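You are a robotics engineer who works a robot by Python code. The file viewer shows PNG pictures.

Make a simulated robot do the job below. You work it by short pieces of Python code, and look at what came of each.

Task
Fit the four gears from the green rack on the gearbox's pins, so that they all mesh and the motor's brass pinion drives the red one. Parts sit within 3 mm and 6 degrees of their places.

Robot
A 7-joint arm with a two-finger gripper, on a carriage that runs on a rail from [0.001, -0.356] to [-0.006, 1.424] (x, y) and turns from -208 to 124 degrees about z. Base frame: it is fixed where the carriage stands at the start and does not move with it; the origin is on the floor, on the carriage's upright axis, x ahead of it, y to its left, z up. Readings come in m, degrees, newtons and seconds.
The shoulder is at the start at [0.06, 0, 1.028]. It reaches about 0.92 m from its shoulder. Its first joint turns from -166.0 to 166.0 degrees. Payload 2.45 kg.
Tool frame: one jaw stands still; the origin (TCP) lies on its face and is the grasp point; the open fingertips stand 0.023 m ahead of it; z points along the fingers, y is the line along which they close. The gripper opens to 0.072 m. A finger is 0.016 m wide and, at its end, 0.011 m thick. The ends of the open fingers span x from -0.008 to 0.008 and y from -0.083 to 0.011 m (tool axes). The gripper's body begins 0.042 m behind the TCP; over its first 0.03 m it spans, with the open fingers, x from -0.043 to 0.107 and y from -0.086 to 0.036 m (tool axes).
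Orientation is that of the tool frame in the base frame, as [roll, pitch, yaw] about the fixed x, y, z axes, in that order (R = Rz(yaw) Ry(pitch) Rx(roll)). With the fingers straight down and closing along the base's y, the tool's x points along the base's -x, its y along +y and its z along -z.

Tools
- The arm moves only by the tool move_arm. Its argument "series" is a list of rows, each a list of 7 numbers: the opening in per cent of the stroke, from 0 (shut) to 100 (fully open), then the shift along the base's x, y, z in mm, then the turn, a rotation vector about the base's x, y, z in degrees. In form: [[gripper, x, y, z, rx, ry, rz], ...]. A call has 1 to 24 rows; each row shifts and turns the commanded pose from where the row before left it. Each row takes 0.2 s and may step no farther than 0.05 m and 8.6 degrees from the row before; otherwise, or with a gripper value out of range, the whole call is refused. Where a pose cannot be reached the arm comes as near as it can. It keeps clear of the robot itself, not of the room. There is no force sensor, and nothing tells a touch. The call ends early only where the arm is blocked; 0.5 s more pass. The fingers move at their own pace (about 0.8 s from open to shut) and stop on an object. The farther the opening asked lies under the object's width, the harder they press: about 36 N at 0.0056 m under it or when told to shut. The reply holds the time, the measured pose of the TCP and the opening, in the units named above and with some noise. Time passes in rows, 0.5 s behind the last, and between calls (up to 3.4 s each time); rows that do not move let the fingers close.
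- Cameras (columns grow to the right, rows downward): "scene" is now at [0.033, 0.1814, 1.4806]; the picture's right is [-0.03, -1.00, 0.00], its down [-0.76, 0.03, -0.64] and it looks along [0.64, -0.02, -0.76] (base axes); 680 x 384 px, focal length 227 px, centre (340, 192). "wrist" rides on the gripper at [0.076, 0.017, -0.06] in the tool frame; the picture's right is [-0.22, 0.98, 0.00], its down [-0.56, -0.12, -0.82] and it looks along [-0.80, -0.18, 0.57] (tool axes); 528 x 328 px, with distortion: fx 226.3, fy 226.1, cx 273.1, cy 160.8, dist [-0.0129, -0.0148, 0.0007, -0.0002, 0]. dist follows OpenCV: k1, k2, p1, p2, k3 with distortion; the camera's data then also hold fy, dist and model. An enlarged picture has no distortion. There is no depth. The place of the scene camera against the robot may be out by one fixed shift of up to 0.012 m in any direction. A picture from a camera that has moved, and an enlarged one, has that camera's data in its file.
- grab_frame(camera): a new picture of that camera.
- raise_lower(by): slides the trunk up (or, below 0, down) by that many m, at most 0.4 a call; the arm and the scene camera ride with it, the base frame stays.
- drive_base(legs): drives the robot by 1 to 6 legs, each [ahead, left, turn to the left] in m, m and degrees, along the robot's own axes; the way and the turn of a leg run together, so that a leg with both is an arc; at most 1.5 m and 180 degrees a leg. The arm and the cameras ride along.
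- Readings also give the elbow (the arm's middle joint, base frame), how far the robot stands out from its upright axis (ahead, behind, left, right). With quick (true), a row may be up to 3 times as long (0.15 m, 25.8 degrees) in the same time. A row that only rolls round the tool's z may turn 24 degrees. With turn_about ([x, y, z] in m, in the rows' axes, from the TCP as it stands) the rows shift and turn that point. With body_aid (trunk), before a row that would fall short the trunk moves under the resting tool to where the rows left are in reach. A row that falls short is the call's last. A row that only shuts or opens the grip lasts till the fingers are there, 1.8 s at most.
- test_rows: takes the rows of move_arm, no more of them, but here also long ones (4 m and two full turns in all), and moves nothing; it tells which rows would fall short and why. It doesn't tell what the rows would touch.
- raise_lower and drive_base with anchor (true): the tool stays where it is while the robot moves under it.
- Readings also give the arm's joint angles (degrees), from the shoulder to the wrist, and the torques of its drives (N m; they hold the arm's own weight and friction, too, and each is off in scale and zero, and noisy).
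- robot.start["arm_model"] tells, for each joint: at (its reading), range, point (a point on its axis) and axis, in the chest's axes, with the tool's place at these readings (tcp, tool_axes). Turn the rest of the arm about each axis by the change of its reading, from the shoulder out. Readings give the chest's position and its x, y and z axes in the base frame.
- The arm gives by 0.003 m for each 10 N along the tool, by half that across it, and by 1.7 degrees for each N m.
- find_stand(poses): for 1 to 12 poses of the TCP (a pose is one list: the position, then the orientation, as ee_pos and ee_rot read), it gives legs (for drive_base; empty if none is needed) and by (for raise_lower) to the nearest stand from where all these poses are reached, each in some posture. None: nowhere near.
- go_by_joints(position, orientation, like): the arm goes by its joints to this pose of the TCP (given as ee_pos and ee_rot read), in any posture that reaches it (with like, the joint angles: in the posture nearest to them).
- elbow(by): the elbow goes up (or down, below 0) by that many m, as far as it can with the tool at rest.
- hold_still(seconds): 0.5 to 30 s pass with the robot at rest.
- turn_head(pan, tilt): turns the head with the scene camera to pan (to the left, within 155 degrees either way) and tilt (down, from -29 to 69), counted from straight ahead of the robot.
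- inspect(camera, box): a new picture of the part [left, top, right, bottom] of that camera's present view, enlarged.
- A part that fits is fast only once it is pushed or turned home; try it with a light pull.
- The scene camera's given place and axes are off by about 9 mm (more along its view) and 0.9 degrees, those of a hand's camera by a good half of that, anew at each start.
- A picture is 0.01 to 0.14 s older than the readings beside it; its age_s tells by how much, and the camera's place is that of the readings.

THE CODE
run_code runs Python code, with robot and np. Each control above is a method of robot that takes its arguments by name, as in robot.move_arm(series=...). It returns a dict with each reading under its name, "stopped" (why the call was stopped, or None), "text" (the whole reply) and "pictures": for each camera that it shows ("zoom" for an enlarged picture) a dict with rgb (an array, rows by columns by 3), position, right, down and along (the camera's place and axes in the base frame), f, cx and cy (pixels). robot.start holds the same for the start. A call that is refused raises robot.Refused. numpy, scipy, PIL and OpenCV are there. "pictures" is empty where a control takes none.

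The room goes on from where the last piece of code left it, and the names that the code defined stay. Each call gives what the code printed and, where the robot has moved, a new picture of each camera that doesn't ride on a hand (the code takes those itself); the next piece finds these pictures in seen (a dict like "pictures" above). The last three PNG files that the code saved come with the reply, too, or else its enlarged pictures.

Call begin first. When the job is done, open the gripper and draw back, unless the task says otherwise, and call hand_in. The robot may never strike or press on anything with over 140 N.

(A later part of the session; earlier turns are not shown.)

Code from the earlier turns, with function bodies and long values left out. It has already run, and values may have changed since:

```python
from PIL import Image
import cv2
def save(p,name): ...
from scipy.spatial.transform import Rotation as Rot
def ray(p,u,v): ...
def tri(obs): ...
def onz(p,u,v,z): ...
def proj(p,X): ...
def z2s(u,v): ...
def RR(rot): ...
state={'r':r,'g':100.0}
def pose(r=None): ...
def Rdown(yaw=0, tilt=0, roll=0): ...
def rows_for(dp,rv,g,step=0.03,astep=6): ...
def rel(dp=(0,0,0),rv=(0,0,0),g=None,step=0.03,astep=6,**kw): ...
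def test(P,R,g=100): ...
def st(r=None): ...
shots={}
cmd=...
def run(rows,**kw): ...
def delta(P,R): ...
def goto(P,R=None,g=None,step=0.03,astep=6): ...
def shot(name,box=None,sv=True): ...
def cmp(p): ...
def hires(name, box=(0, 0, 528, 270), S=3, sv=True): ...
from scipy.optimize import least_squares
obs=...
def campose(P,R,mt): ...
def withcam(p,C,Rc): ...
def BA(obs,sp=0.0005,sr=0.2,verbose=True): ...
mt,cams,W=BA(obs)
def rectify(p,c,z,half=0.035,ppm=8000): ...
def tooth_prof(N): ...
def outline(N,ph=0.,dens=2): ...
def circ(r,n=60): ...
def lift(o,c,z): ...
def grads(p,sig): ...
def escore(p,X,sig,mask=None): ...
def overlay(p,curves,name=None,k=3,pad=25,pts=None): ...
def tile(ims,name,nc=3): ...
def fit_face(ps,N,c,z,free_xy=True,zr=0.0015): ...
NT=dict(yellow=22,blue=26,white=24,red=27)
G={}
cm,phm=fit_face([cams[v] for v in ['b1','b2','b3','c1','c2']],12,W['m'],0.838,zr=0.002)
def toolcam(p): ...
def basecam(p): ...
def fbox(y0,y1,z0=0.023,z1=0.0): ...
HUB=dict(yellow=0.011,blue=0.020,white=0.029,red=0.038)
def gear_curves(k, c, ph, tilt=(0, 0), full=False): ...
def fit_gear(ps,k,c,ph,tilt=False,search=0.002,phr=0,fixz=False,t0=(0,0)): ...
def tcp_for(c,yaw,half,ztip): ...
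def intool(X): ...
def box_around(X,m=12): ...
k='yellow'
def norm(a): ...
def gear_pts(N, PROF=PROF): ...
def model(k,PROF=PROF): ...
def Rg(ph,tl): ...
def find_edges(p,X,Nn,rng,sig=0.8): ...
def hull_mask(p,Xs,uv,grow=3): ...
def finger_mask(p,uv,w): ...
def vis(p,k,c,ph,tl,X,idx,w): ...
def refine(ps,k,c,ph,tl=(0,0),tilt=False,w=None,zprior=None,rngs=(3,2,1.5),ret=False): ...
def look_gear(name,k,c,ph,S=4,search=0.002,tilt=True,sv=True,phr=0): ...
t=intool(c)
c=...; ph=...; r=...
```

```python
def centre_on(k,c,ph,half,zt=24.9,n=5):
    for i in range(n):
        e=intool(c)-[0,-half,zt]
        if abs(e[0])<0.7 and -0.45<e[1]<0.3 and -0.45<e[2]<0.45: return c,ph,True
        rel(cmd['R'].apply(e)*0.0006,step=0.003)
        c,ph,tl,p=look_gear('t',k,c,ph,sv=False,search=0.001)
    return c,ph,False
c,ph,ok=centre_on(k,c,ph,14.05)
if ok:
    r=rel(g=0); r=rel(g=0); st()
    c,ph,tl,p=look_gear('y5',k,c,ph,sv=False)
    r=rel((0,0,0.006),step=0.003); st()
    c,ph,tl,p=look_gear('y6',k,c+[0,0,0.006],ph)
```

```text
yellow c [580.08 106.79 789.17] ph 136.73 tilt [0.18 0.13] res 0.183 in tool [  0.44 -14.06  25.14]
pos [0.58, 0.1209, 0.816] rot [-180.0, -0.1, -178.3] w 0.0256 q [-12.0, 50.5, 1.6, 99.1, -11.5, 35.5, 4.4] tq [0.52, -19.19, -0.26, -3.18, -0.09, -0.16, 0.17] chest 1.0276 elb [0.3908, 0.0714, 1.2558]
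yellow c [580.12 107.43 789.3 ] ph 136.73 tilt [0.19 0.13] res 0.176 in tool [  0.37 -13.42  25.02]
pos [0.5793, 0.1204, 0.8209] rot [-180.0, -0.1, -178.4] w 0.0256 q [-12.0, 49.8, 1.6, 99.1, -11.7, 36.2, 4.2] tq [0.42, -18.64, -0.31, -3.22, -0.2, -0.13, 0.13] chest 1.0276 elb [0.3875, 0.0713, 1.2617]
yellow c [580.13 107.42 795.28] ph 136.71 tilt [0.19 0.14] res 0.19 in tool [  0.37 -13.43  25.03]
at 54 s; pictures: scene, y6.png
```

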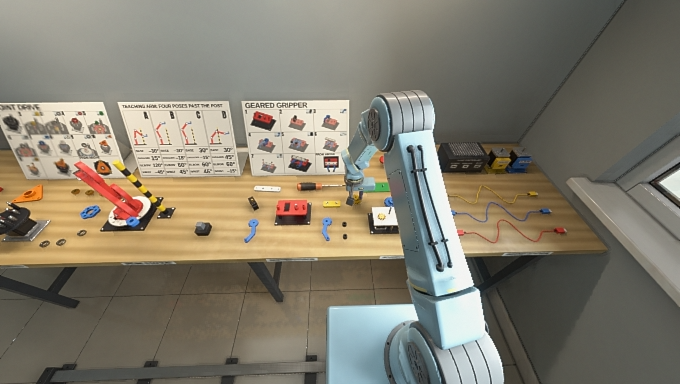

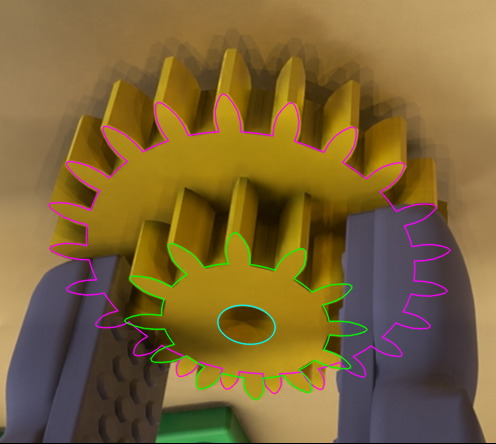

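```python
def hold_from(c,ph,tl):
    R=cmd['R']; return dict(k=k,c=R.inv().apply(c-cmd['p']),R=R.inv()*Rg(ph,tl))
held=hold_from(c,ph,tl)
# gearbox parameters in mm: pins xy(8), motor xyz+phase(4), plate x0,x1,y0,y1,angle,z (6), pin radius, tip z
GB=np.r_[np.concatenate([W[f'p{i}'][:2] for i in (1,2,3,4)])*1000,cm*1000,phm,438.1,512.7,-144.2,55.0,0.1,828.3,3.0,870.4]
M12=gear_pts(12)
def gb_points(C,GB):
    X=[];T=[];I=[]
    for i in range(4):
        c_=GB[2*i:2*i+2]/1000; d=c_-C[:2]; D=np.linalg.norm(d); d/=D; r_=GB[18]/1000; n=np.array([-d[1],d[0]])
        for sg in(1,-1):
            q=c_+sg*n*r_*np.sqrt(1-(r_/D)**2)-d*r_*r_/D; zs=np.linspace(0.833,0.866,23)
            X.append(np.c_[np.tile(q,(23,1)),zs]); T.append(np.tile([0,0,1.],(23,1))); I.append(np.full(23,i))
        o=circ(0.00175,16); X.append(lift(o,c_,GB[19]/1000)); T.append(np.c_[-o[:,1],o[:,0],np.zeros(16)]/0.00175); I.append(np.full(16,10+i))
    R=Rg(GB[11],(0,0)); X.append(R.apply(np.c_[M12[0],np.zeros(len(M12[0]))])+GB[8:11]/1000); T.append(np.cross(R.apply(np.c_[M12[1],np.zeros(len(M12[0]))]),[0,0,1.])); I.append(np.full(len(M12[0]),4))
    x0,x1,y0,y1,a,z=GB[12:18]; R=Rg(a,(0,0)); o=np.array([475,-45,0.])
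    for j,(A,B,n,nn) in enumerate([((x1,y0),(x1,y1),60,(1,0)),((x0,y0),(x1,y0),25,(0,-1)),((x0,y1),(x1,y1),25,(0,1)),((x0,y0),(x0,y1),60,(-1,0))]):
        P=np.c_[np.linspace(A,B,n+4)[2:-2],np.full(n,z)]; P=(R.apply(P-o)+o)/1000
        X.append(P); t=P[-1]-P[0]; T.append(np.tile(t/np.linalg.norm(t),(n,1)))
        I.append(np.full(n,5+j if (C[:2]-P[0,:2])@np.array(nn)<0 else -1))
    return np.concatenate(X),np.concatenate(T),np.concatenate(I)
def gear_hulls(k,c,ph,tl):
    R=Rg(ph,tl); rb=(NT[k]+2)/1000
    return [R.apply(np.concatenate([lift(circ(r_,24),(0,0),z0),lift(circ(r_,24),(0,0),z1)]))+c for r_,z0,z1 in[(rb,-0.008,0),(0.014,0,0.010),(0.006,-HUB[k],0)]]
def gb_edges(p,GB,rng,w,occ=()):
    X,T,I=gb_points(p['position'],GB); front=(X-p['position'])@p['along']>0.02
    e,n,wt=find_edges(p,X,np.c_[T,T],rng); uv=proj(p,X)
    bad=finger_mask(p,uv,w)|(I<0)|~front
    for h in occ:
        m=hull_mask(p,h,uv); bad|=m&(X[:,2]<h[:,2].max())
    for i in range(4):
        h=np.concatenate([lift(circ(0.003,12),GB[2*i:2*i+2]/1000,z) for z in(0.828,0.8705)])
        if ((h-p['position'])@p['along']).min()>0.02: bad|=hull_mask(p,h,uv,4)&(I!=i)&(I!=10+i)
    return e,n,wt*~bad*np.where(I>=10,0.3,np.where(I==4,0.6,1))
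def dcam(p,d):
    P=p['cmd'][0]; Rd=Rot.from_rotvec(np.radians(d[3:])); q=dict(p); q['position']=P+d[:3]/1000+Rd.apply(p['position']-P)
    for a in('right','down','along'): q[a]=Rd.apply(p[a])
    return q
vs=['b1','b2','b3','b4','c1','c2','c3']; GB0=GB.copy(); D=np.zeros((7,6))
for v in vs: grads(cams[v],0.8)
for rng in(4,2.5,1.5):
    E=[gb_edges(dcam(cams[v],d),GB,rng,0.072) for v,d in zip(vs,D)]
    def res(y,det=False):
        o=[]
        for v,d,(e,n,wt) in zip(vs,y[20:].reshape(-1,6),E):
            p=dcam(cams[v],d); o.append((((proj(p,gb_points(p['position'],y[:20])[0])-e)*n).sum(1)*wt)[wt>0])
        if det: return o
        return np.concatenate(o+[(y[20:].reshape(-1,6)/[0.3,0.3,0.3,0.1,0.1,0.1]).ravel()*0.3,(y[:20]-GB0)*0.3])
    s=least_squares(res,np.r_[GB,D.ravel()],loss='soft_l1',f_scale=0.4); GB=s.x[:20]; D=s.x[20:].reshape(-1,6)
print(GB.round(2)); print(D.round(2)); print([(len(o),np.median(abs(o)).round(2)) for o in res(s.x,True)])
pp=np.r_[GB[8:10],GB[:8]].reshape(-1,2); print(np.linalg.norm(np.diff(pp,axis=0),axis=1))
```

```text
[ 483.88   -2.1   468.3   -37.13  484.33  -69.78  469.65 -106.33  467.73   28.15  838.21    0.04  438.49  513.49 -144.89   55.57    0.12  827.16    2.93
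  869.23]
[[ 0.02 -0.24 -0.17  0.13 -0.11 -0.03]
 [-0.51  0.59 -0.34 -0.01 -0.07 -0.04]
 [-0.6  -0.7   0.27 -0.02 -0.05  0.03]
 [-0.11  0.64 -0.05  0.1  -0.04  0.08]
 [ 1.38 -0.12  0.04  0.17  0.09  0.04]
 [ 0.17  0.13  0.28  0.07 -0.02 -0.03]
 [-0.15 -0.25  0.25  0.07 -0.05  0.02]]
[(566, np.float64(0.13)), (522, np.float64(0.11)), (562, np.float64(0.13)), (297, np.float64(0.09)), (507, np.float64(0.14)), (510, np.float64(0.14)), (245, np.float64(0.17))]
[34.2905 38.3396 36.3692 39.3887]
at 54 s; pictures: none, as the robot has not moved
```

```python
vs=['b1','b2','b3','b4','c1','c2','c3','d1','d2','d3']
gv=dict(yellow=['c1','c2','b1','b2','b3'],blue=['c1','c2','b1','b4','c3'],white=['d1','d3','d2'],red=['d1','d2','d3']); gk=list(gv)
pts=[q for q in W if q[0] in 'kr' and q!='red' or q in('sNR','bS1','bS2','bSh')]
for v in vs: grads(shots[v],0.8)
MG={q:model(q) for q in gk}
def unp(y): return y[:6],y[6:26],y[26:42].reshape(4,4),y[42:102].reshape(10,6),y[102:].reshape(-1,3)
def camj(v,m,d): return dcam(withcam(shots[v],*campose(*shots[v]['cmd'],np.r_[m[:3]/1000,np.radians(m[3:])])),d)
y=np.r_[mt[:3]*1000,np.degrees(mt[3:]),GB0,np.concatenate([np.r_[G[q]['cb']*1000,G[q]['ph']] for q in gk]),np.zeros(60),np.concatenate([W[q] for q in pts])*1000]
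for i,v in enumerate(vs):
    y[42+6*i:48+6*i]=least_squares(lambda d:np.r_[(camj(v,y[:6],d)['position']-cams[v]['position'])*1000,(camj(v,y[:6],d)['along']-cams[v]['along'])*100,(camj(v,y[:6],d)['right']-cams[v]['right'])*100],np.zeros(6)).x
for rng in(3,2,1.5):
    m,GB,GG,D,X=unp(y); E={}
    for v,d in zip(vs,D):
        p=camj(v,m,d)
        if v[0]!='d': E[v]=gb_edges(p,GB,rng,0.072)
        for q,g in zip(gk,GG):
            if v in gv[q]:
                R=Rg(g[3],(0,0)); Xg=R.apply(MG[q][0])+g[:3]/1000; e,n,wt=find_edges(p,Xg,R.apply(MG[q][1]),rng); E[v,q]=(e,n,0.5*wt*vis(p,q,g[:3]/1000,g[3],(0,0),Xg,MG[q][2],0.072))
    def res(y):
        m,GB,GG,D,X=unp(y); o=[]
        Xg={q:Rg(g[3],(0,0)).apply(MG[q][0])+g[:3]/1000 for q,g in zip(gk,GG)}
        for v,d in zip(vs,D):
            p=camj(v,m,d)
            if v in E: e,n,wt=E[v]; o.append((((proj(p,gb_points(p['position'],GB)[0])-e)*n).sum(1)*wt)[wt>0])
            for q in gk:
                if (v,q) in E: e,n,wt=E[v,q]; o.append((((proj(p,Xg[q])-e)*n).sum(1)*wt)[wt>0])
            ks=[q for q in obs[v] if q in pts]; o.append((proj(p,X[[pts.index(q) for q in ks]]/1000)-np.array([obs[v][q] for q in ks])).ravel()/0.7)
        return np.concatenate(o+[(D/[0.6,0.6,0.6,0.2,0.2,0.2]).ravel(),m/[5,5,5,.6,.6,.6]])
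    s=least_squares(res,y,loss='soft_l1',f_scale=1.5,max_nfev=15); y=s.x
m,GB,GG,D,X=unp(y)
print('mount',m,'old',mt[:3]*1000,np.degrees(mt[3:])); print(GB.round(2)); print(GG.round(2)); print(D.round(2))
pp=np.r_[GB[8:10],GB[:8]].reshape(-1,2); print(np.linalg.norm(np.diff(pp,axis=0),axis=1),np.linalg.norm(X[pts.index('r1')]-X[pts.index('r4')]))
```

```text
mount [-3.5114  2.3631  2.5878 -0.2544  0.3583 -0.057 ] old [-3.7814  2.3043  3.0288] [-0.2145  0.2928 -0.1056]
[ 483.37   -2.27  467.9   -37.1   483.8   -69.54  469.16 -105.83  467.34   27.83  839.64    0.02  438.23  512.74 -144.11   55.02    0.1   828.78    2.92
  870.42]
[[ 581.46  109.06  789.85  136.86]
 [ 558.3   -30.25  798.83  151.5 ]
 [ 733.5  -167.19  808.04   30.89]
 [ 784.35  -42.22  816.89   12.49]]
[[-1.19 -0.63 -0.22  0.09  0.08 -0.08]
 [ 0.21 -0.06 -0.17 -0.39 -0.19  0.03]
 [-0.42 -0.07 -0.71 -0.25 -0.17  0.17]
 [-0.12  0.09  0.3   0.05 -0.2  -0.27]
 [ 0.46  0.88 -0.1   0.39  0.09 -0.2 ]
 [ 0.15 -0.05  0.4  -0.04 -0.06  0.16]
 [ 0.29 -0.33  0.35  0.24 -0.12 -0.17]
 [ 0.21 -0.31 -0.65  0.07  0.1  -0.07]
 [-0.28  0.06  0.86 -0.1   0.15 -0.03]
 [ 0.26  0.64 -0.03 -0.1  -0.09  0.18]]
[34.1024 38.1109 36.124  39.1299] 198.1887022018924
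at 54 s; pictures: none, as the robot has not moved
```

```python
mt=np.r_[m[:3]/1000,np.radians(m[3:])]
for q,g in zip(gk,GG): G[q]['cb']=g[:3]/1000; G[q]['ph']=g[3]
PIN={q:GB[2*i:2*i+2]/1000 for i,q in enumerate(gk)}; PIN['m']=GB[8:10]/1000
ZPL=GB[17]/1000; ZTIP=GB[19]/1000; PREV=dict(yellow='m',blue='yellow',white='blue',red='white')
c,ph,tl,sc=refine([basecam(shots['y6'])],k,c,ph,tilt=True,w=0.0256); held=hold_from(c,ph,tl); print(intool(c),ph,tl)
placed={}   # name -> (centre, phase)
def want_phase(k,php,near):
    d=PIN[k]-PIN[PREV[k]]; al=np.degrees(np.arctan2(d[1],d[0])); N=NT[k]
    a=(php-al)%30; t=al+180-a*12/N+180/N; pit=360/N
    return near+(t-near+pit/2)%pit-pit/2
def held_now(P=None,R=None):
    P=cmd['p'] if P is None else P; R=cmd['R'] if R is None else R
    Rh=R*held['R']; z=Rh.apply([0,0,1.]); x=Rh.apply([1.,0,0])
    return P+R.apply(held['c']),np.degrees(np.arctan2(x[1],x[0])),np.degrees([-z[1],z[0]])
def pose_for(c,ph,tl=(0,0)):
    R=Rg(ph,tl)*held['R'].inv(); return np.array(c)-R.apply(held['c']),R
def yaw_of(R): x=R.apply([-1.,0,0]); return np.degrees(np.arctan2(x[1],x[0]))
def locate(name,box=(0,0,528,230),S=3,hold=True,sv=True):
    p0=basecam(hires(name,box=box,S=S,sv=False)); grads(p0,0.8); w=state['r']['grip_width']; d=np.zeros(6)
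    occ=[h for q,(cc,pq) in placed.items() for h in gear_hulls(q,cc,pq,(0,0))]
    if hold:
        c,ph,tl=held_now(); c1,ph1,tl1,sc=refine([p0],k,c,ph,tl,tilt=True,w=w,rngs=(4,2,1.5))
        print('in tool',intool(c1).round(2),'slip',((c1-c)*1000).round(2),round(ph1-ph,2),(tl1-tl).round(2),'res',round(sc,2)); occ+=gear_hulls(k,c1,ph1,tl1)
    for rng in(12,7,4,2,1.5):
        e,n,wt=gb_edges(dcam(p0,d),GB,rng,w,occ)
        def res(d):
            p=dcam(p0,d); return np.r_[(((proj(p,gb_points(p['position'],GB)[0])-e)*n).sum(1)*wt)[wt>0],d/[1,1,1,.25,.25,.25]*0.7]
        s=least_squares(res,d,loss='soft_l1',f_scale=0.4); d=s.x
    p=dcam(p0,d); I=gb_points(p['position'],GB)[2]
    print('arm error',d.round(2),'res',np.median(abs(s.fun)).round(2),'sd',(0.7*np.sqrt(np.diag(np.linalg.inv(s.jac.T@s.jac)))).round(2),{int(i):int(((I==i)&(wt>0)).sum()) for i in np.unique(I[wt>0])})
    out=dict(p=p,d=d)
    im=p['rgb'].copy(); uv=proj(p,gb_points(p['position'],GB)[0])
    for (u,v),ww in zip(uv,wt):
        if ww>0: cv2.circle(im,(int(u*16),int(v*16)),16,(255,0,255),-1,cv2.LINE_AA,4)
    if hold:
        Rd=Rot.from_rotvec(np.radians(d[3:])); c2=cmd['p']+d[:3]/1000+Rd.apply(c1-cmd['p']); ph2=ph1+d[5]; tl2=tl1+d[3:5]
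        foot=c2+Rg(ph2,tl2).apply([0,0,-HUB[k]]); out.update(c=c2,ph=ph2,tl=tl2,foot=foot,c1=c1,ph1=ph1,tl1=tl1)
        print('foot-pin',((foot[:2]-PIN[k])*1000).round(2),'wheel-pin',((c2[:2]-PIN[k])*1000).round(2),'foot above tip %.2f above plate %.2f'%((foot[2]-ZTIP)*1000,(foot[2]-ZPL)*1000),'ph %.2f'%ph2,'tilt',tl2.round(2))
        for cc in gear_curves(k,c2,ph2,tl2): cv2.polylines(im,[(proj(p,cc)*16).astype(np.int32)],True,(0,255,0),1,cv2.LINE_AA,4)
    if sv: Image.fromarray(im).save(name+'.png')
    return out
pht=want_phase(k,GB[11],held_now()[1]); print('phase',held_now()[1],'->',pht)
rel((0,0,0.11),step=0.02)
P,R=pose_for([*PIN[k],ZTIP+HUB[k]+0.02],pht); print(P,yaw_of(R),test(P,R,0))
goto(P,R,step=0.02); st()
L=locate('L')
```

```text
[  0.5391 -13.2479  24.5635] 136.7271910663788 [0.2575 0.0816]
phase 136.72746195419882 -> 141.49897929993298
[0.4823 0.0111 0.9259] 6.60260022896899 every row is in reach
pos [0.4821, 0.0117, 0.9264] rot [-179.7, -0.1, -173.5] w 0.0256 q [1.8, 28.1, 4.4, 121.4, -13.6, 35.4, -9.5] tq [0.43, -13.93, -0.51, -3.37, -0.22, -0.12, 0.15] chest 1.0269 elb [0.286, -0.0041, 1.3665]
in tool [  0.66 -13.16  24.39] slip [-0.13  0.07  0.18] 0.04 [ 0.04 -0.11] res 0.26
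arm error [ 0.29  0.81 -1.06 -0.21 -0.1  -0.21] res 0.16 sd [0.07 0.04 0.09 0.03 0.05 0.02] {0: 30, 1: 46, 2: 46, 3: 46, 4: 170, 5: 35, 6: 18, 7: 15, 11: 13, 12: 11, 13: 9}
foot-pin [0.2  0.76] wheel-pin [0.16 0.79] foot above tip 19.16 above plate 60.80 ph 141.33 tilt [-0.17 -0.21]
at 58 s; pictures: scene, L.png
```

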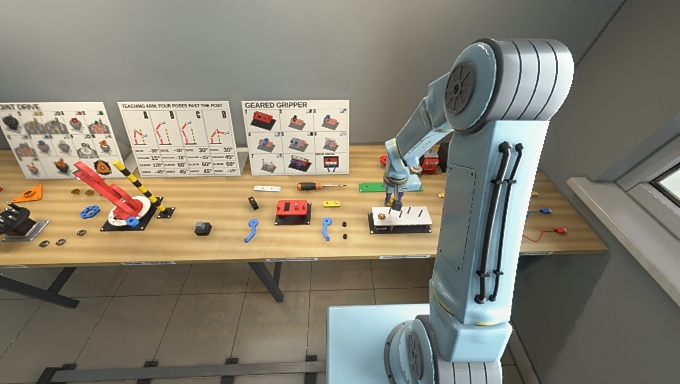

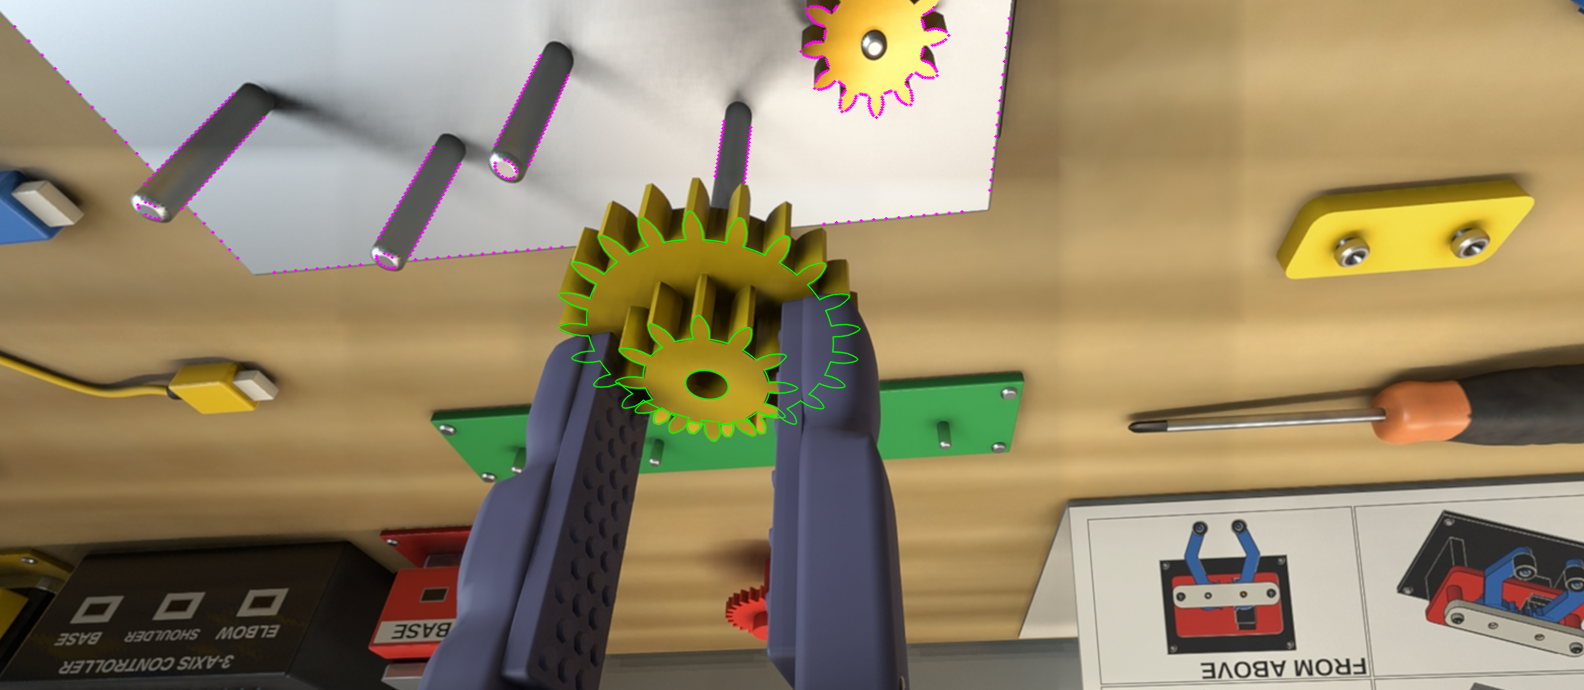

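```python
def correct(L,dz,gain=1.0,pht=None,step=0.003,tg=1.0):
    # shift/turn so that the gear's axis falls on the pin's, and sink by dz
    c0,ph0,tl0=held_now(); e=np.r_[PIN[k]-L['c'][:2],0]*gain
    P,R=pose_for(c0+e+[0,0,dz],ph0+((pht-L['ph'])*gain if pht is not None else 0),tl0-L['tl']*gain*tg)
    return goto(P,R,step=step)
correct(L,-0.016,pht=pht); st()
L=locate('L',box=(40,0,400,170))
```

```text
pos [0.4829, 0.0097, 0.9114] rot [-179.7, 0.0, -173.0] w 0.0256 q [1.9, 30.0, 4.2, 121.9, -13.4, 32.7, -9.1] tq [0.35, -14.39, -0.08, -2.89, -0.08, -0.3, 0.22] chest 1.0269 elb [0.2951, -0.0058, 1.3624]
in tool [  0.65 -13.18  24.4 ] slip [-0.12  0.06  0.17] 0.02 [ 0.06 -0.1 ] res 0.25
arm error [ 0.3  -0.03 -0.73 -0.42 -0.26  0.11] res 0.18 sd [0.06 0.04 0.07 0.03 0.05 0.02] {0: 9, 1: 46, 2: 46, 3: 40, 4: 236, 5: 33, 6: 6, 7: 18, 11: 12, 12: 11}
foot-pin [ 0.19 -0.98] wheel-pin [ 0.16 -0.94] foot above tip 3.54 above plate 45.18 ph 141.79 tilt [-0.19 -0.15]
at 59 s; pictures: scene, L.png
```

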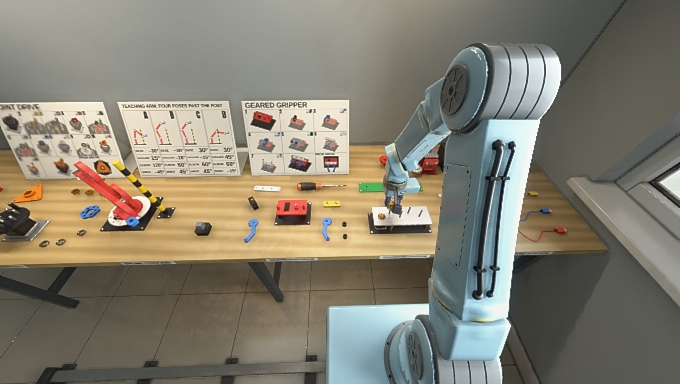

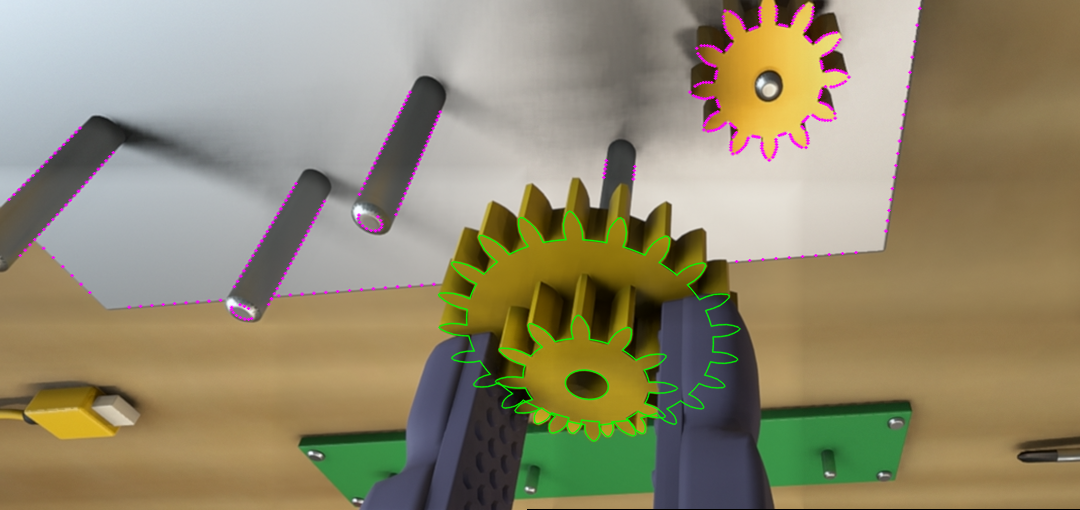

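```python
held=hold_from(L['c1'],L['ph1'],L['tl1'])
for i in range(4):
    h=(L['foot'][2]-ZTIP); e=np.linalg.norm(L['foot'][:2]-PIN[k])
    if e<0.0003 and h<0.002: break
    correct(L,-min(0.0012,max(0,h-0.001)),gain=0.55,pht=pht,tg=0.5)
    L=locate('L',box=(40,0,400,170))
```

```text
in tool [  0.64 -13.18  24.4 ] slip [ 0.01 -0.   -0.01] -0.0 [-0. -0.] res 0.25
arm error [ 0.28  0.74 -0.64 -0.48 -0.34  0.26] res 0.19 sd [0.06 0.04 0.07 0.03 0.06 0.02] {0: 7, 1: 46, 2: 46, 3: 38, 4: 238, 5: 32, 6: 6, 7: 18, 11: 12, 12: 12}
foot-pin [0.17 0.28] wheel-pin [0.13 0.32] foot above tip 2.44 above plate 44.08 ph 141.79 tilt [-0.2  -0.19]
in tool [  0.65 -13.18  24.4 ] slip [ 0.01 -0.01 -0.  ] 0.0 [-0.01 -0.04] res 0.26
arm error [ 0.3   0.5  -1.69 -0.03 -0.4  -0.06] res 0.19 sd [0.05 0.04 0.06 0.03 0.06 0.02] {0: 5, 1: 46, 2: 46, 3: 36, 4: 246, 5: 32, 6: 6, 7: 18, 11: 14, 12: 13}
foot-pin [0.07 0.15] wheel-pin [0.03 0.09] foot above tip 0.08 above plate 41.72 ph 141.31 tilt [ 0.3  -0.24]
at 60 s; pictures: scene, L.png
```

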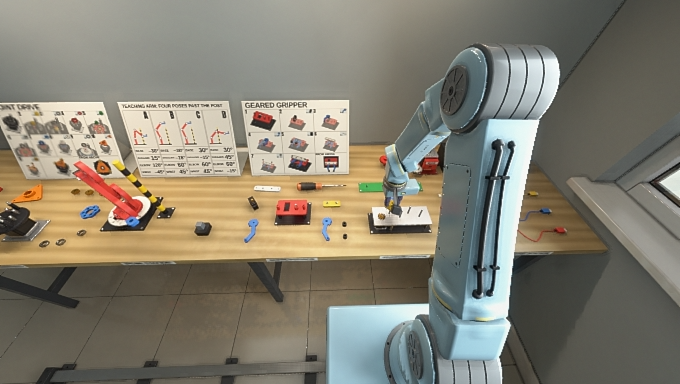

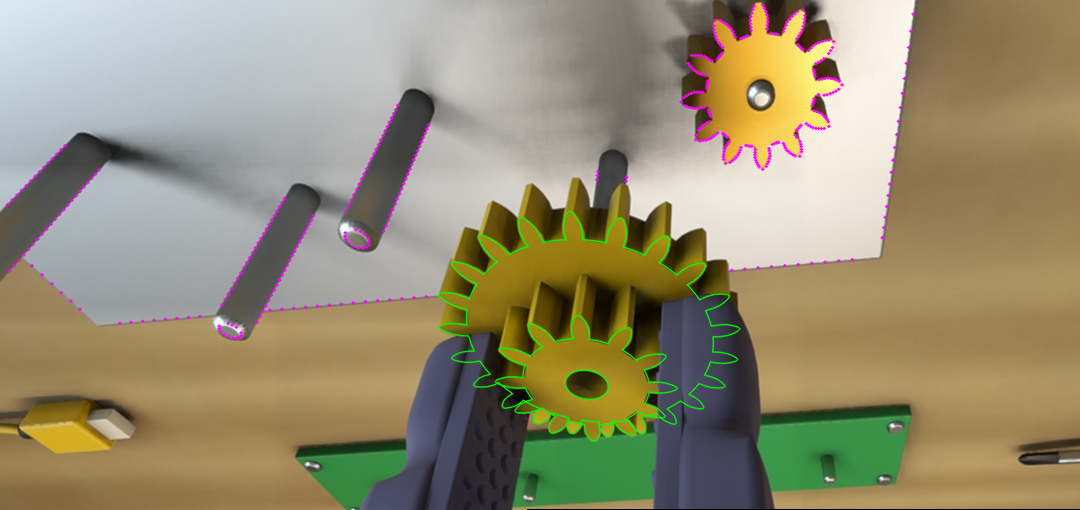

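```python
rel((0,0,-0.004),step=0.001); st()
L=locate('L',box=(40,0,400,170))
if L['foot'][2]-ZTIP<-0.0028:
    correct(L,-0.008,gain=0.4,pht=pht,step=0.002,tg=0.5); st()
    L=locate('L',box=(40,0,400,170))
```

```text
pos [0.482, 0.0107, 0.904] rot [179.8, -0.1, -173.7] w 0.0256 q [2.1, 30.9, 4.5, 122.1, -12.6, 31.6, -8.7] tq [0.83, -14.6, 0.0, -3.23, 0.03, -0.4, 0.15] chest 1.0268 elb [0.3023, -0.0054, 1.3546]
in tool [  0.64 -13.17  24.42] slip [ 0.01  0.01 -0.02] 0.05 [0.03 0.04] res 0.29
arm error [ 0.62  0.36 -1.05 -0.08 -0.33 -0.11] res 0.21 sd [0.05 0.04 0.06 0.03 0.06 0.02] {1: 46, 2: 46, 3: 32, 4: 246, 5: 31, 6: 6, 7: 18, 11: 14, 12: 11}
foot-pin [ 0.33 -0.  ] wheel-pin [ 0.31 -0.06] foot above tip -3.29 above plate 38.35 ph 141.30 tilt [ 0.29 -0.08]
pos [0.482, 0.0096, 0.8957] rot [179.8, -0.1, -173.6] w 0.0256 q [2.0, 31.9, 4.3, 122.1, -12.5, 30.5, -8.3] tq [0.34, -14.34, 0.17, -3.62, -0.01, -0.76, 0.11] chest 1.0269 elb [0.3074, -0.0074, 1.352]
in tool [  0.66 -13.17  24.46] slip [-0.01  0.   -0.06] 0.01 [-0.02  0.27] res 0.21
arm error [ 0.85  0.32 -0.33 -0.03 -0.28 -0.22] res 0.21 sd [0.05 0.03 0.06 0.03 0.06 0.02] {1: 46, 2: 46, 3: 22, 4: 247, 5: 32, 6: 6, 7: 19, 11: 11, 12: 10}
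foot-pin [ 0.3  -0.02] wheel-pin [ 0.34 -0.07] foot above tip -10.61 above plate 31.02 ph 141.23 tilt [0.23 0.21]
at 63 s; pictures: scene, L.png
```

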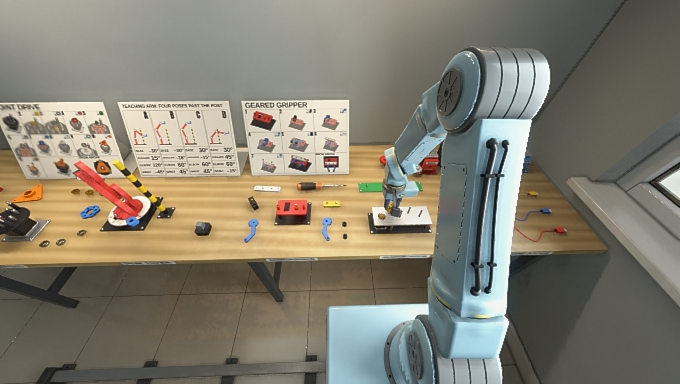

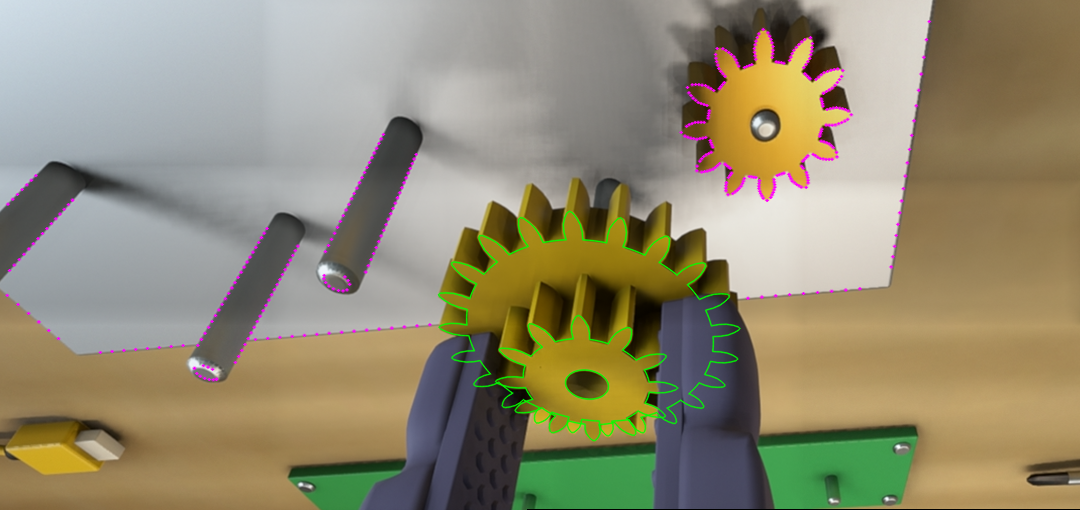

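```python
rel((-0.0005,0,-0.010),step=0.002); st()
L=locate('L',box=(40,0,400,170))
correct(L,-(L['foot'][2]-ZPL-0.0105),gain=0.5,pht=pht,step=0.002,tg=0.5); st()
L=locate('L',box=(40,0,400,200)); print(pht)
```

```text
pos [0.4815, 0.0114, 0.8863] rot [179.7, 0.1, -173.5] w 0.0256 q [1.8, 33.2, 4.0, 122.5, -12.1, 28.3, -7.5] tq [0.64, -14.47, 0.28, -2.73, 0.05, -0.44, 0.15] chest 1.0269 elb [0.3133, -0.0035, 1.3443]
in tool [  0.66 -13.18  24.49] slip [-0.01 -0.   -0.09] -0.01 [-0.    0.37] res 0.22
arm error [ 1.08  0.62 -1.36 -0.03 -0.42 -0.17] res 0.24 sd [0.04 0.03 0.05 0.03 0.06 0.02] {1: 46, 2: 46, 3: 8, 4: 250, 5: 32, 6: 3, 7: 21, 11: 10, 12: 9}
foot-pin [0.12 0.28] wheel-pin [0.16 0.23] foot above tip -21.67 above plate 19.97 ph 141.27 tilt [0.25 0.17]
pos [0.4822, 0.0109, 0.8774] rot [179.7, 0.1, -173.5] w 0.0256 q [1.7, 34.2, 3.9, 122.8, -11.8, 26.8, -7.0] tq [0.44, -14.92, -0.09, -2.42, 0.01, -0.22, 0.19] chest 1.0268 elb [0.3201, -0.0057, 1.3426]
in tool [  0.69 -13.15  24.4 ] slip [-0.04  0.02  0.  ] 0.05 [0.02 0.12] res 0.24
arm error [ 0.91  0.6  -0.41  0.1  -0.4  -0.28] res 0.25 sd [0.03 0.03 0.05 0.03 0.06 0.03] {0: 5, 1: 46, 2: 46, 3: 2, 4: 236, 5: 29, 6: 1, 7: 22, 10: 4, 11: 10, 12: 11}
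foot-pin [-0.14  0.24] wheel-pin [-0.16  0.17] foot above tip -30.12 above plate 11.51 ph 141.33 tilt [ 0.34 -0.1 ]
141.49897929993298
at 66 s; pictures: scene, L.png
```

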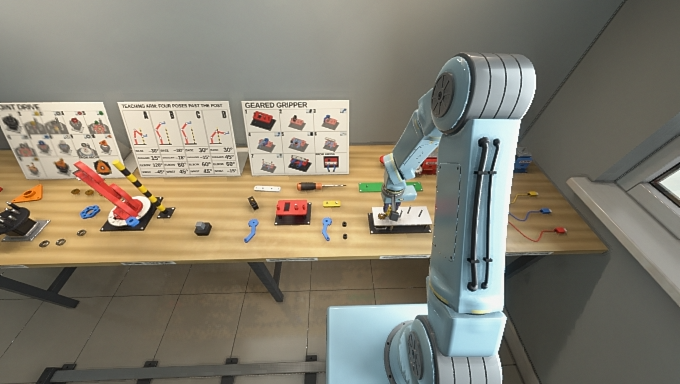

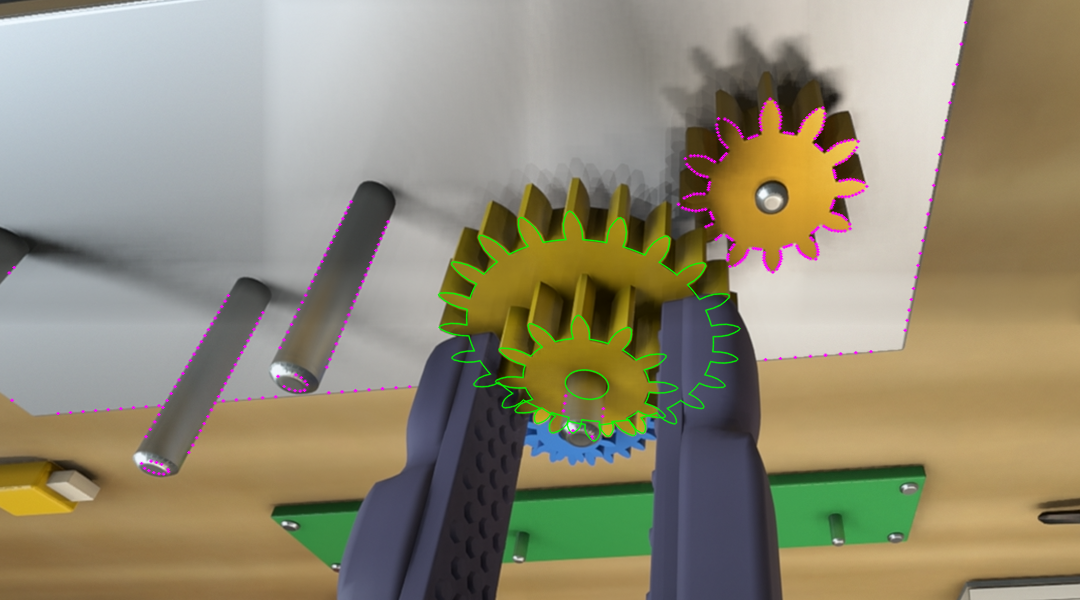

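```python
rel((0,0,-0.0065),step=0.0015); st()
L=locate('L',box=(40,0,400,200))
if L['foot'][2]-ZPL<0.0065:
    rel((0,0,-(L['foot'][2]-ZPL)),step=0.0015); st()
    L=locate('L',box=(40,0,400,200))
```

```text
pos [0.4813, 0.0103, 0.8705] rot [179.7, 0.1, -173.5] w 0.0256 q [1.6, 35.1, 3.8, 122.9, -11.6, 25.6, -6.6] tq [0.46, -14.62, 0.0, -2.35, 0.07, -0.28, 0.14] chest 1.0268 elb [0.3242, -0.0048, 1.3372]
in tool [  0.73 -13.18  24.38] slip [-0.07 -0.01  0.02] -0.08 [-0.08  0.16] res 0.22
arm error [ 0.85  0.53 -0.72  0.12 -0.39 -0.3 ] res 0.25 sd [0.03 0.02 0.04 0.03 0.06 0.03] {0: 12, 1: 46, 2: 46, 4: 206, 5: 26, 7: 23, 10: 5, 11: 9, 12: 5}
foot-pin [-0.25  0.13] wheel-pin [-0.26  0.08] foot above tip -36.93 above plate 4.71 ph 141.19 tilt [ 0.26 -0.05]
pos [0.4827, 0.01, 0.8654] rot [179.9, 0.0, -173.4] w 0.0256 q [1.4, 35.7, 3.6, 122.8, -11.7, 25.1, -6.5] tq [0.33, -14.07, 0.05, -1.59, -0.03, 0.42, 0.17] chest 1.0269 elb [0.3264, -0.0048, 1.3343]
in tool [  0.71 -13.18  24.38] slip [-0.06 -0.01  0.01] -0.03 [-0.08  0.09] res 0.21
arm error [ 0.82  0.55 -0.36  0.05 -0.31 -0.09] res 0.26 sd [0.03 0.02 0.04 0.03 0.06 0.03] {0: 19, 1: 45, 2: 46, 4: 192, 5: 26, 7: 24, 10: 6, 11: 6, 12: 5}
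foot-pin [-0.26  0.1 ] wheel-pin [-0.27  0.07] foot above tip -41.27 above plate 0.37 ph 141.44 tilt [ 0.18 -0.04]
at 68 s; pictures: scene, L.png
```

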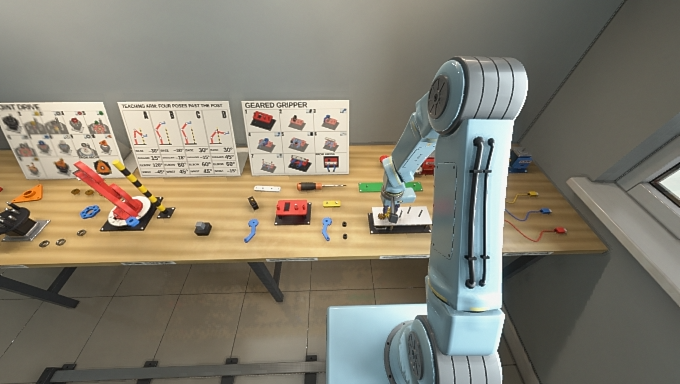

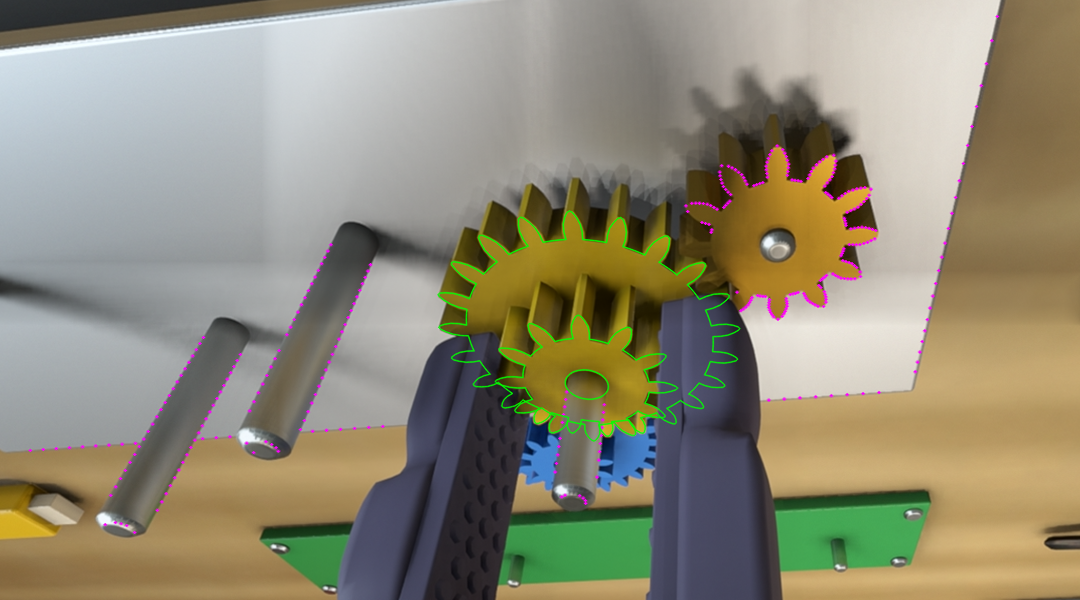

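```python
def release(g=46):
    rel((0,0,-0.0004)); rel(g=g); rel(cmd['R'].apply([0,0.0015,0])+[0,0,0.0005]); st()
    rel((0,0,0.012),step=0.003); rel((0,0,0.035),step=0.01); st()
def seated(name,ks,box=(40,0,400,170)):
    L=locate(name,box=box,hold=False,sv=False); p=L['p']; cur=[]
    for q in ks:
        c0,ph0=placed[q]; c1,ph1,_,_=fit_gear([p],q,c0,ph0,search=0.0,phr=4)
        c1,ph1,tl1,sc=refine([p],q,c1,ph1,tilt=True,w=state['r']['grip_width']); placed[q]=(c1,ph1)
        print(q,'off pin',((c1[:2]-PIN[q])*1000).round(2),'foot above plate %.2f'%((c1[2]-HUB[q]-ZPL)*1000),'ph %.2f'%ph1,'tilt',tl1.round(2),'res %.2f'%sc); cur+=gear_curves(q,c1,ph1,tl1)[:2]
    overlay(p,cur,name+'.png',k=2,pad=150)
placed[k]=(L['c'],L['ph'])
release()
seated('S',['yellow'])
```

```text
pos [0.4816, 0.0115, 0.8648] rot [179.9, -0.2, -173.4] w 0.0329 q [1.2, 35.8, 3.6, 122.7, -11.7, 25.3, -6.4] tq [0.66, -15.17, -0.06, -2.6, -0.12, -0.13, 0.13] chest 1.0268 elb [0.3301, -0.0025, 1.3338]
pos [0.4814, 0.0135, 0.9114] rot [179.9, -0.2, -173.4] w 0.0329 q [1.8, 29.9, 4.5, 122.0, -12.9, 33.1, -9.1] tq [0.52, -14.12, -0.04, -3.17, -0.05, -0.31, 0.14] chest 1.0268 elb [0.2923, -0.0058, 1.3589]
arm error [ 0.09  0.88 -1.62 -0.05 -0.1  -0.13] res 0.19 sd [0.06 0.04 0.07 0.03 0.05 0.02] {0: 21, 1: 46, 2: 46, 3: 40, 4: 193, 5: 46, 6: 6, 7: 18, 10: 13, 11: 14, 12: 11}
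yellow off pin [-0.05 -0.31] foot above plate -0.15 ph 141.62 tilt [0.08 0.26] res 0.24
at 72 s; pictures: scene, S.png
```

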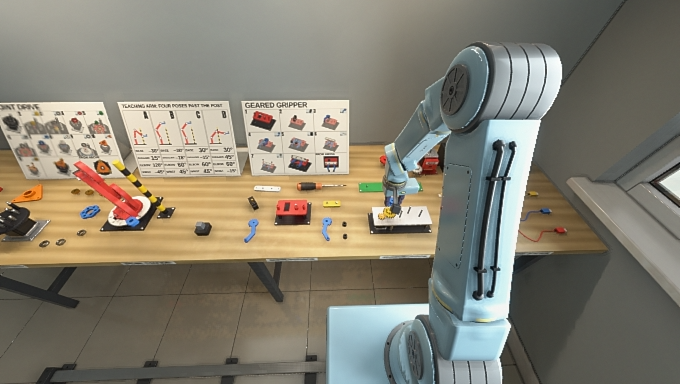

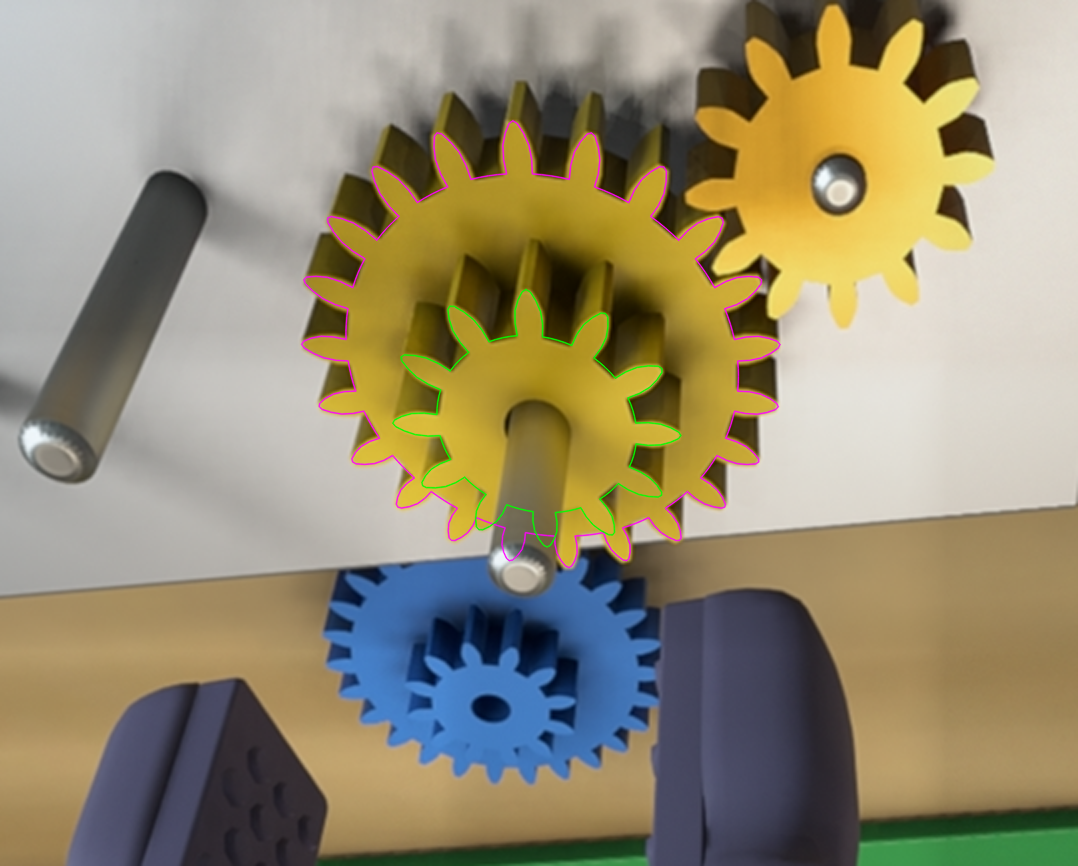

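```python
k='blue'; yaw=(G[k]['ph']+15)%30+90; print(yaw)
rel((0,0,0.02))
P,R=tcp_for(G[k]['cb'],yaw,0.0155,0.905); print(test(P,R,48))
goto(P,R,g=48); st()
goto(*tcp_for(G[k]['cb'],yaw,0.0155,G[k]['cb'][2]+0.016),step=0.012); st()
c,ph,tl,p=look_gear('u1',k,G[k]['cb'],G[k]['ph'])
z=robot.inspect(camera='scene',box=[350,165,450,235]); save(z['pictures']['zoom'],'sc.png')
```

```text
106.49609429959989
every row is in reach
pos [0.5447, -0.0334, 0.9297] rot [-179.9, -0.2, -73.2] w 0.0341 q [24.8, 36.9, 29.0, 108.5, -39.0, 48.0, -99.7] tq [0.57, -15.79, 2.24, -3.59, 0.0, -0.4, 0.2] chest 1.0269 elb [0.3136, -0.0972, 1.3325]
pos [0.5437, -0.0326, 0.8381] rot [180.0, -0.1, -73.5] w 0.0341 q [20.1, 46.0, 22.6, 110.3, -42.5, 35.0, -89.8] tq [0.28, -17.59, 2.03, -2.69, -0.08, -0.48, 0.2] chest 1.0269 elb [0.3616, -0.0965, 1.2855]
blue c [557.85 -31.71 799.47] ph 151.55 tilt [-0.08  0.22] res 0.185 in tool [  1.27 -14.66  38.36]
at 78 s; pictures: scene, u1.png, sc.png
```

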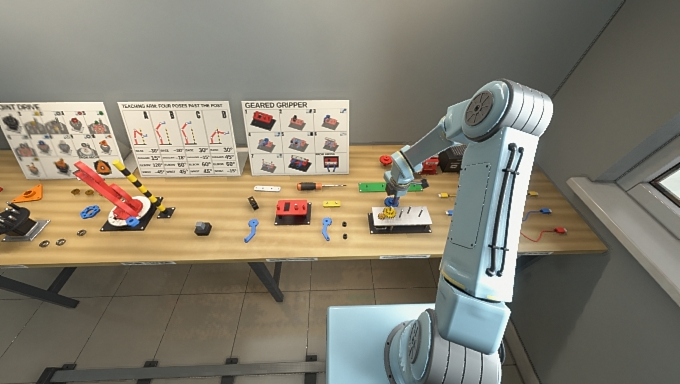

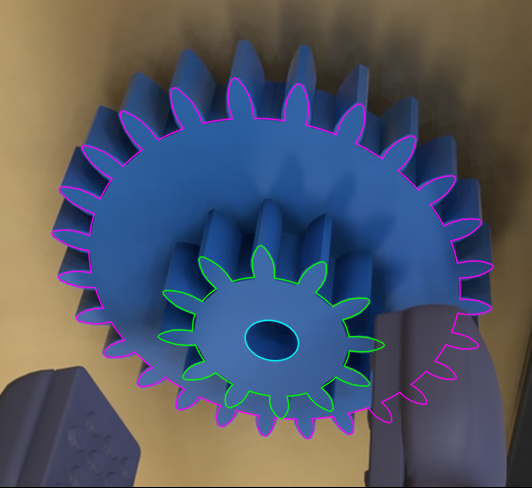

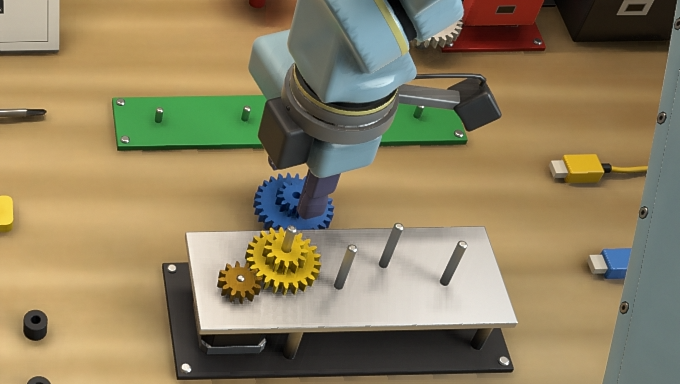

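```python
goto(*tcp_for(c,yaw,0.0152,c[2]+0.004),step=0.004); st()
c,ph,tl,p=look_gear('u2',k,c,ph,sv=False)
c,ph,ok=centre_on(k,c,ph,13.95,zt=24.7,n=7)
def grab(k,c,ph):
    r=rel(g=0); r=rel(g=0); st()
    c,ph,tl,p=look_gear('u5',k,c,ph,sv=False)
    r=rel((0,0,0.006),step=0.003); st()
    return look_gear('u6',k,c+[0,0,0.006],ph)
if ok:
    c,ph,tl,p=grab(k,c,ph); held=hold_from(c,ph,tl)
```

```text
pos [0.5446, -0.0344, 0.8289] rot [-179.9, -0.1, -73.5] w 0.0345 q [19.8, 47.3, 21.8, 110.0, -42.9, 33.8, -89.1] tq [0.75, -17.32, 2.19, -2.89, 0.07, -0.26, 0.11] chest 1.0269 elb [0.3687, -0.0952, 1.2776]
blue c [556.73 -31.15 798.68] ph 151.44 tilt [-0.08  0.26] res 0.202 in tool [ -0.86 -14.29  27.78]
blue c [556.57 -30.76 798.79] ph 151.47 tilt [-0.09  0.26] res 0.213 in tool [ -0.76 -14.05  25.83]
blue c [556.63 -31.34 799.11] ph 151.35 tilt [-0.08  0.25] res 0.207 in tool [  0.27 -13.87  24.83]
pos [0.5447, -0.0334, 0.825] rot [180.0, -0.1, -73.5] w 0.0253 q [19.5, 47.6, 21.5, 110.0, -43.0, 33.4, -88.7] tq [0.48, -17.62, 2.01, -2.71, -0.04, -0.36, 0.18] chest 1.0269 elb [0.3718, -0.0921, 1.2735]
blue c [555.95 -31.39 799.2 ] ph 151.35 tilt [-0.09  0.28] res 0.194 in tool [  0.13 -13.21  24.74]
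pos [0.5451, -0.0333, 0.8299] rot [180.0, -0.1, -73.5] w 0.0253 q [19.8, 47.0, 22.0, 110.0, -42.8, 34.2, -89.3] tq [0.56, -17.69, 2.16, -2.75, 0.03, -0.29, 0.14] chest 1.0269 elb [0.3675, -0.0954, 1.2788]
blue c [555.95 -31.39 805.19] ph 151.36 tilt [-0.09  0.29] res 0.198 in tool [  0.13 -13.21  24.75]
at 82 s; pictures: scene, u6.png
```

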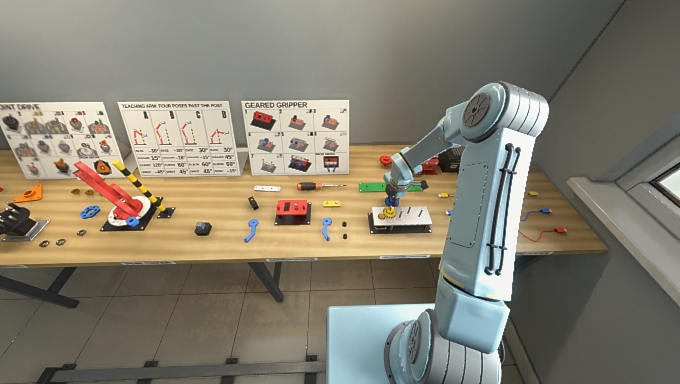

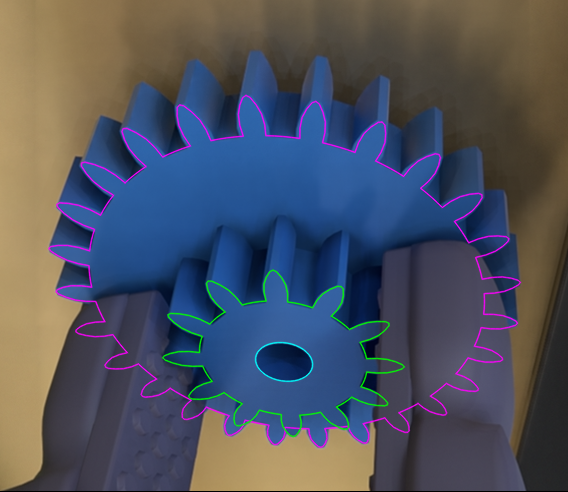

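```python
def carry(yaw_near,zc):
    global pht
    pht=want_phase(k,placed[PREV[k]][1],held_now()[1]-yaw_of(cmd['R'])+yaw_near)
    P,R=pose_for([*PIN[k],ZTIP+HUB[k]+0.025],pht); print('phase',pht,P,yaw_of(R))
    rel((0,0,0.02),step=0.008); rel((0,0,zc-cmd['p'][2]),step=0.02)
    t=test([P[0],P[1],zc],R,0); print(t)
    assert 'every row' in t
    goto([P[0],P[1],zc],R,step=0.02); st()
    P,R=pose_for([*PIN[k],ZTIP+HUB[k]+0.012],pht); goto(P,R,step=0.008); st()
carry(-8,0.945)
L=locate('L')
```

```text
phase 38.102636527261794 [ 0.4696 -0.0239  0.9401] -6.757644950885739
every row is in reach
pos [0.4712, -0.0231, 0.9463] rot [-179.8, 0.1, 173.5] w 0.0253 q [4.4, 24.7, 1.7, 122.7, -11.4, 37.7, -4.5] tq [0.33, -13.15, -0.5, -3.51, -0.2, -0.1, 0.17] chest 1.0269 elb [0.2645, -0.0163, 1.3793]
pos [0.47, -0.0231, 0.9277] rot [-179.8, 0.0, 173.0] w 0.0253 q [4.2, 26.9, 1.5, 123.4, -10.7, 34.5, -3.2] tq [0.24, -13.48, -0.47, -3.04, -0.02, -0.29, 0.2] chest 1.0269 elb [0.2782, -0.0146, 1.3702]
in tool [  0.27 -13.11  24.58] slip [-0.13  0.11  0.16] 0.01 [-0.04 -0.08] res 0.29
arm error [ 1.27  1.48 -0.35 -0.13 -0.03 -0.29] res 0.14 sd [0.1  0.06 0.07 0.03 0.07 0.03] {0: 21, 1: 18, 3: 46, 4: 140, 5: 17, 6: 21, 7: 11, 10: 13, 13: 11}
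foot-pin [1.13 1.49] wheel-pin [1.09 1.55] foot above tip 11.84 above plate 53.48 ph 37.82 tilt [-0.17 -0.11]
at 89 s; pictures: scene, L.png
```

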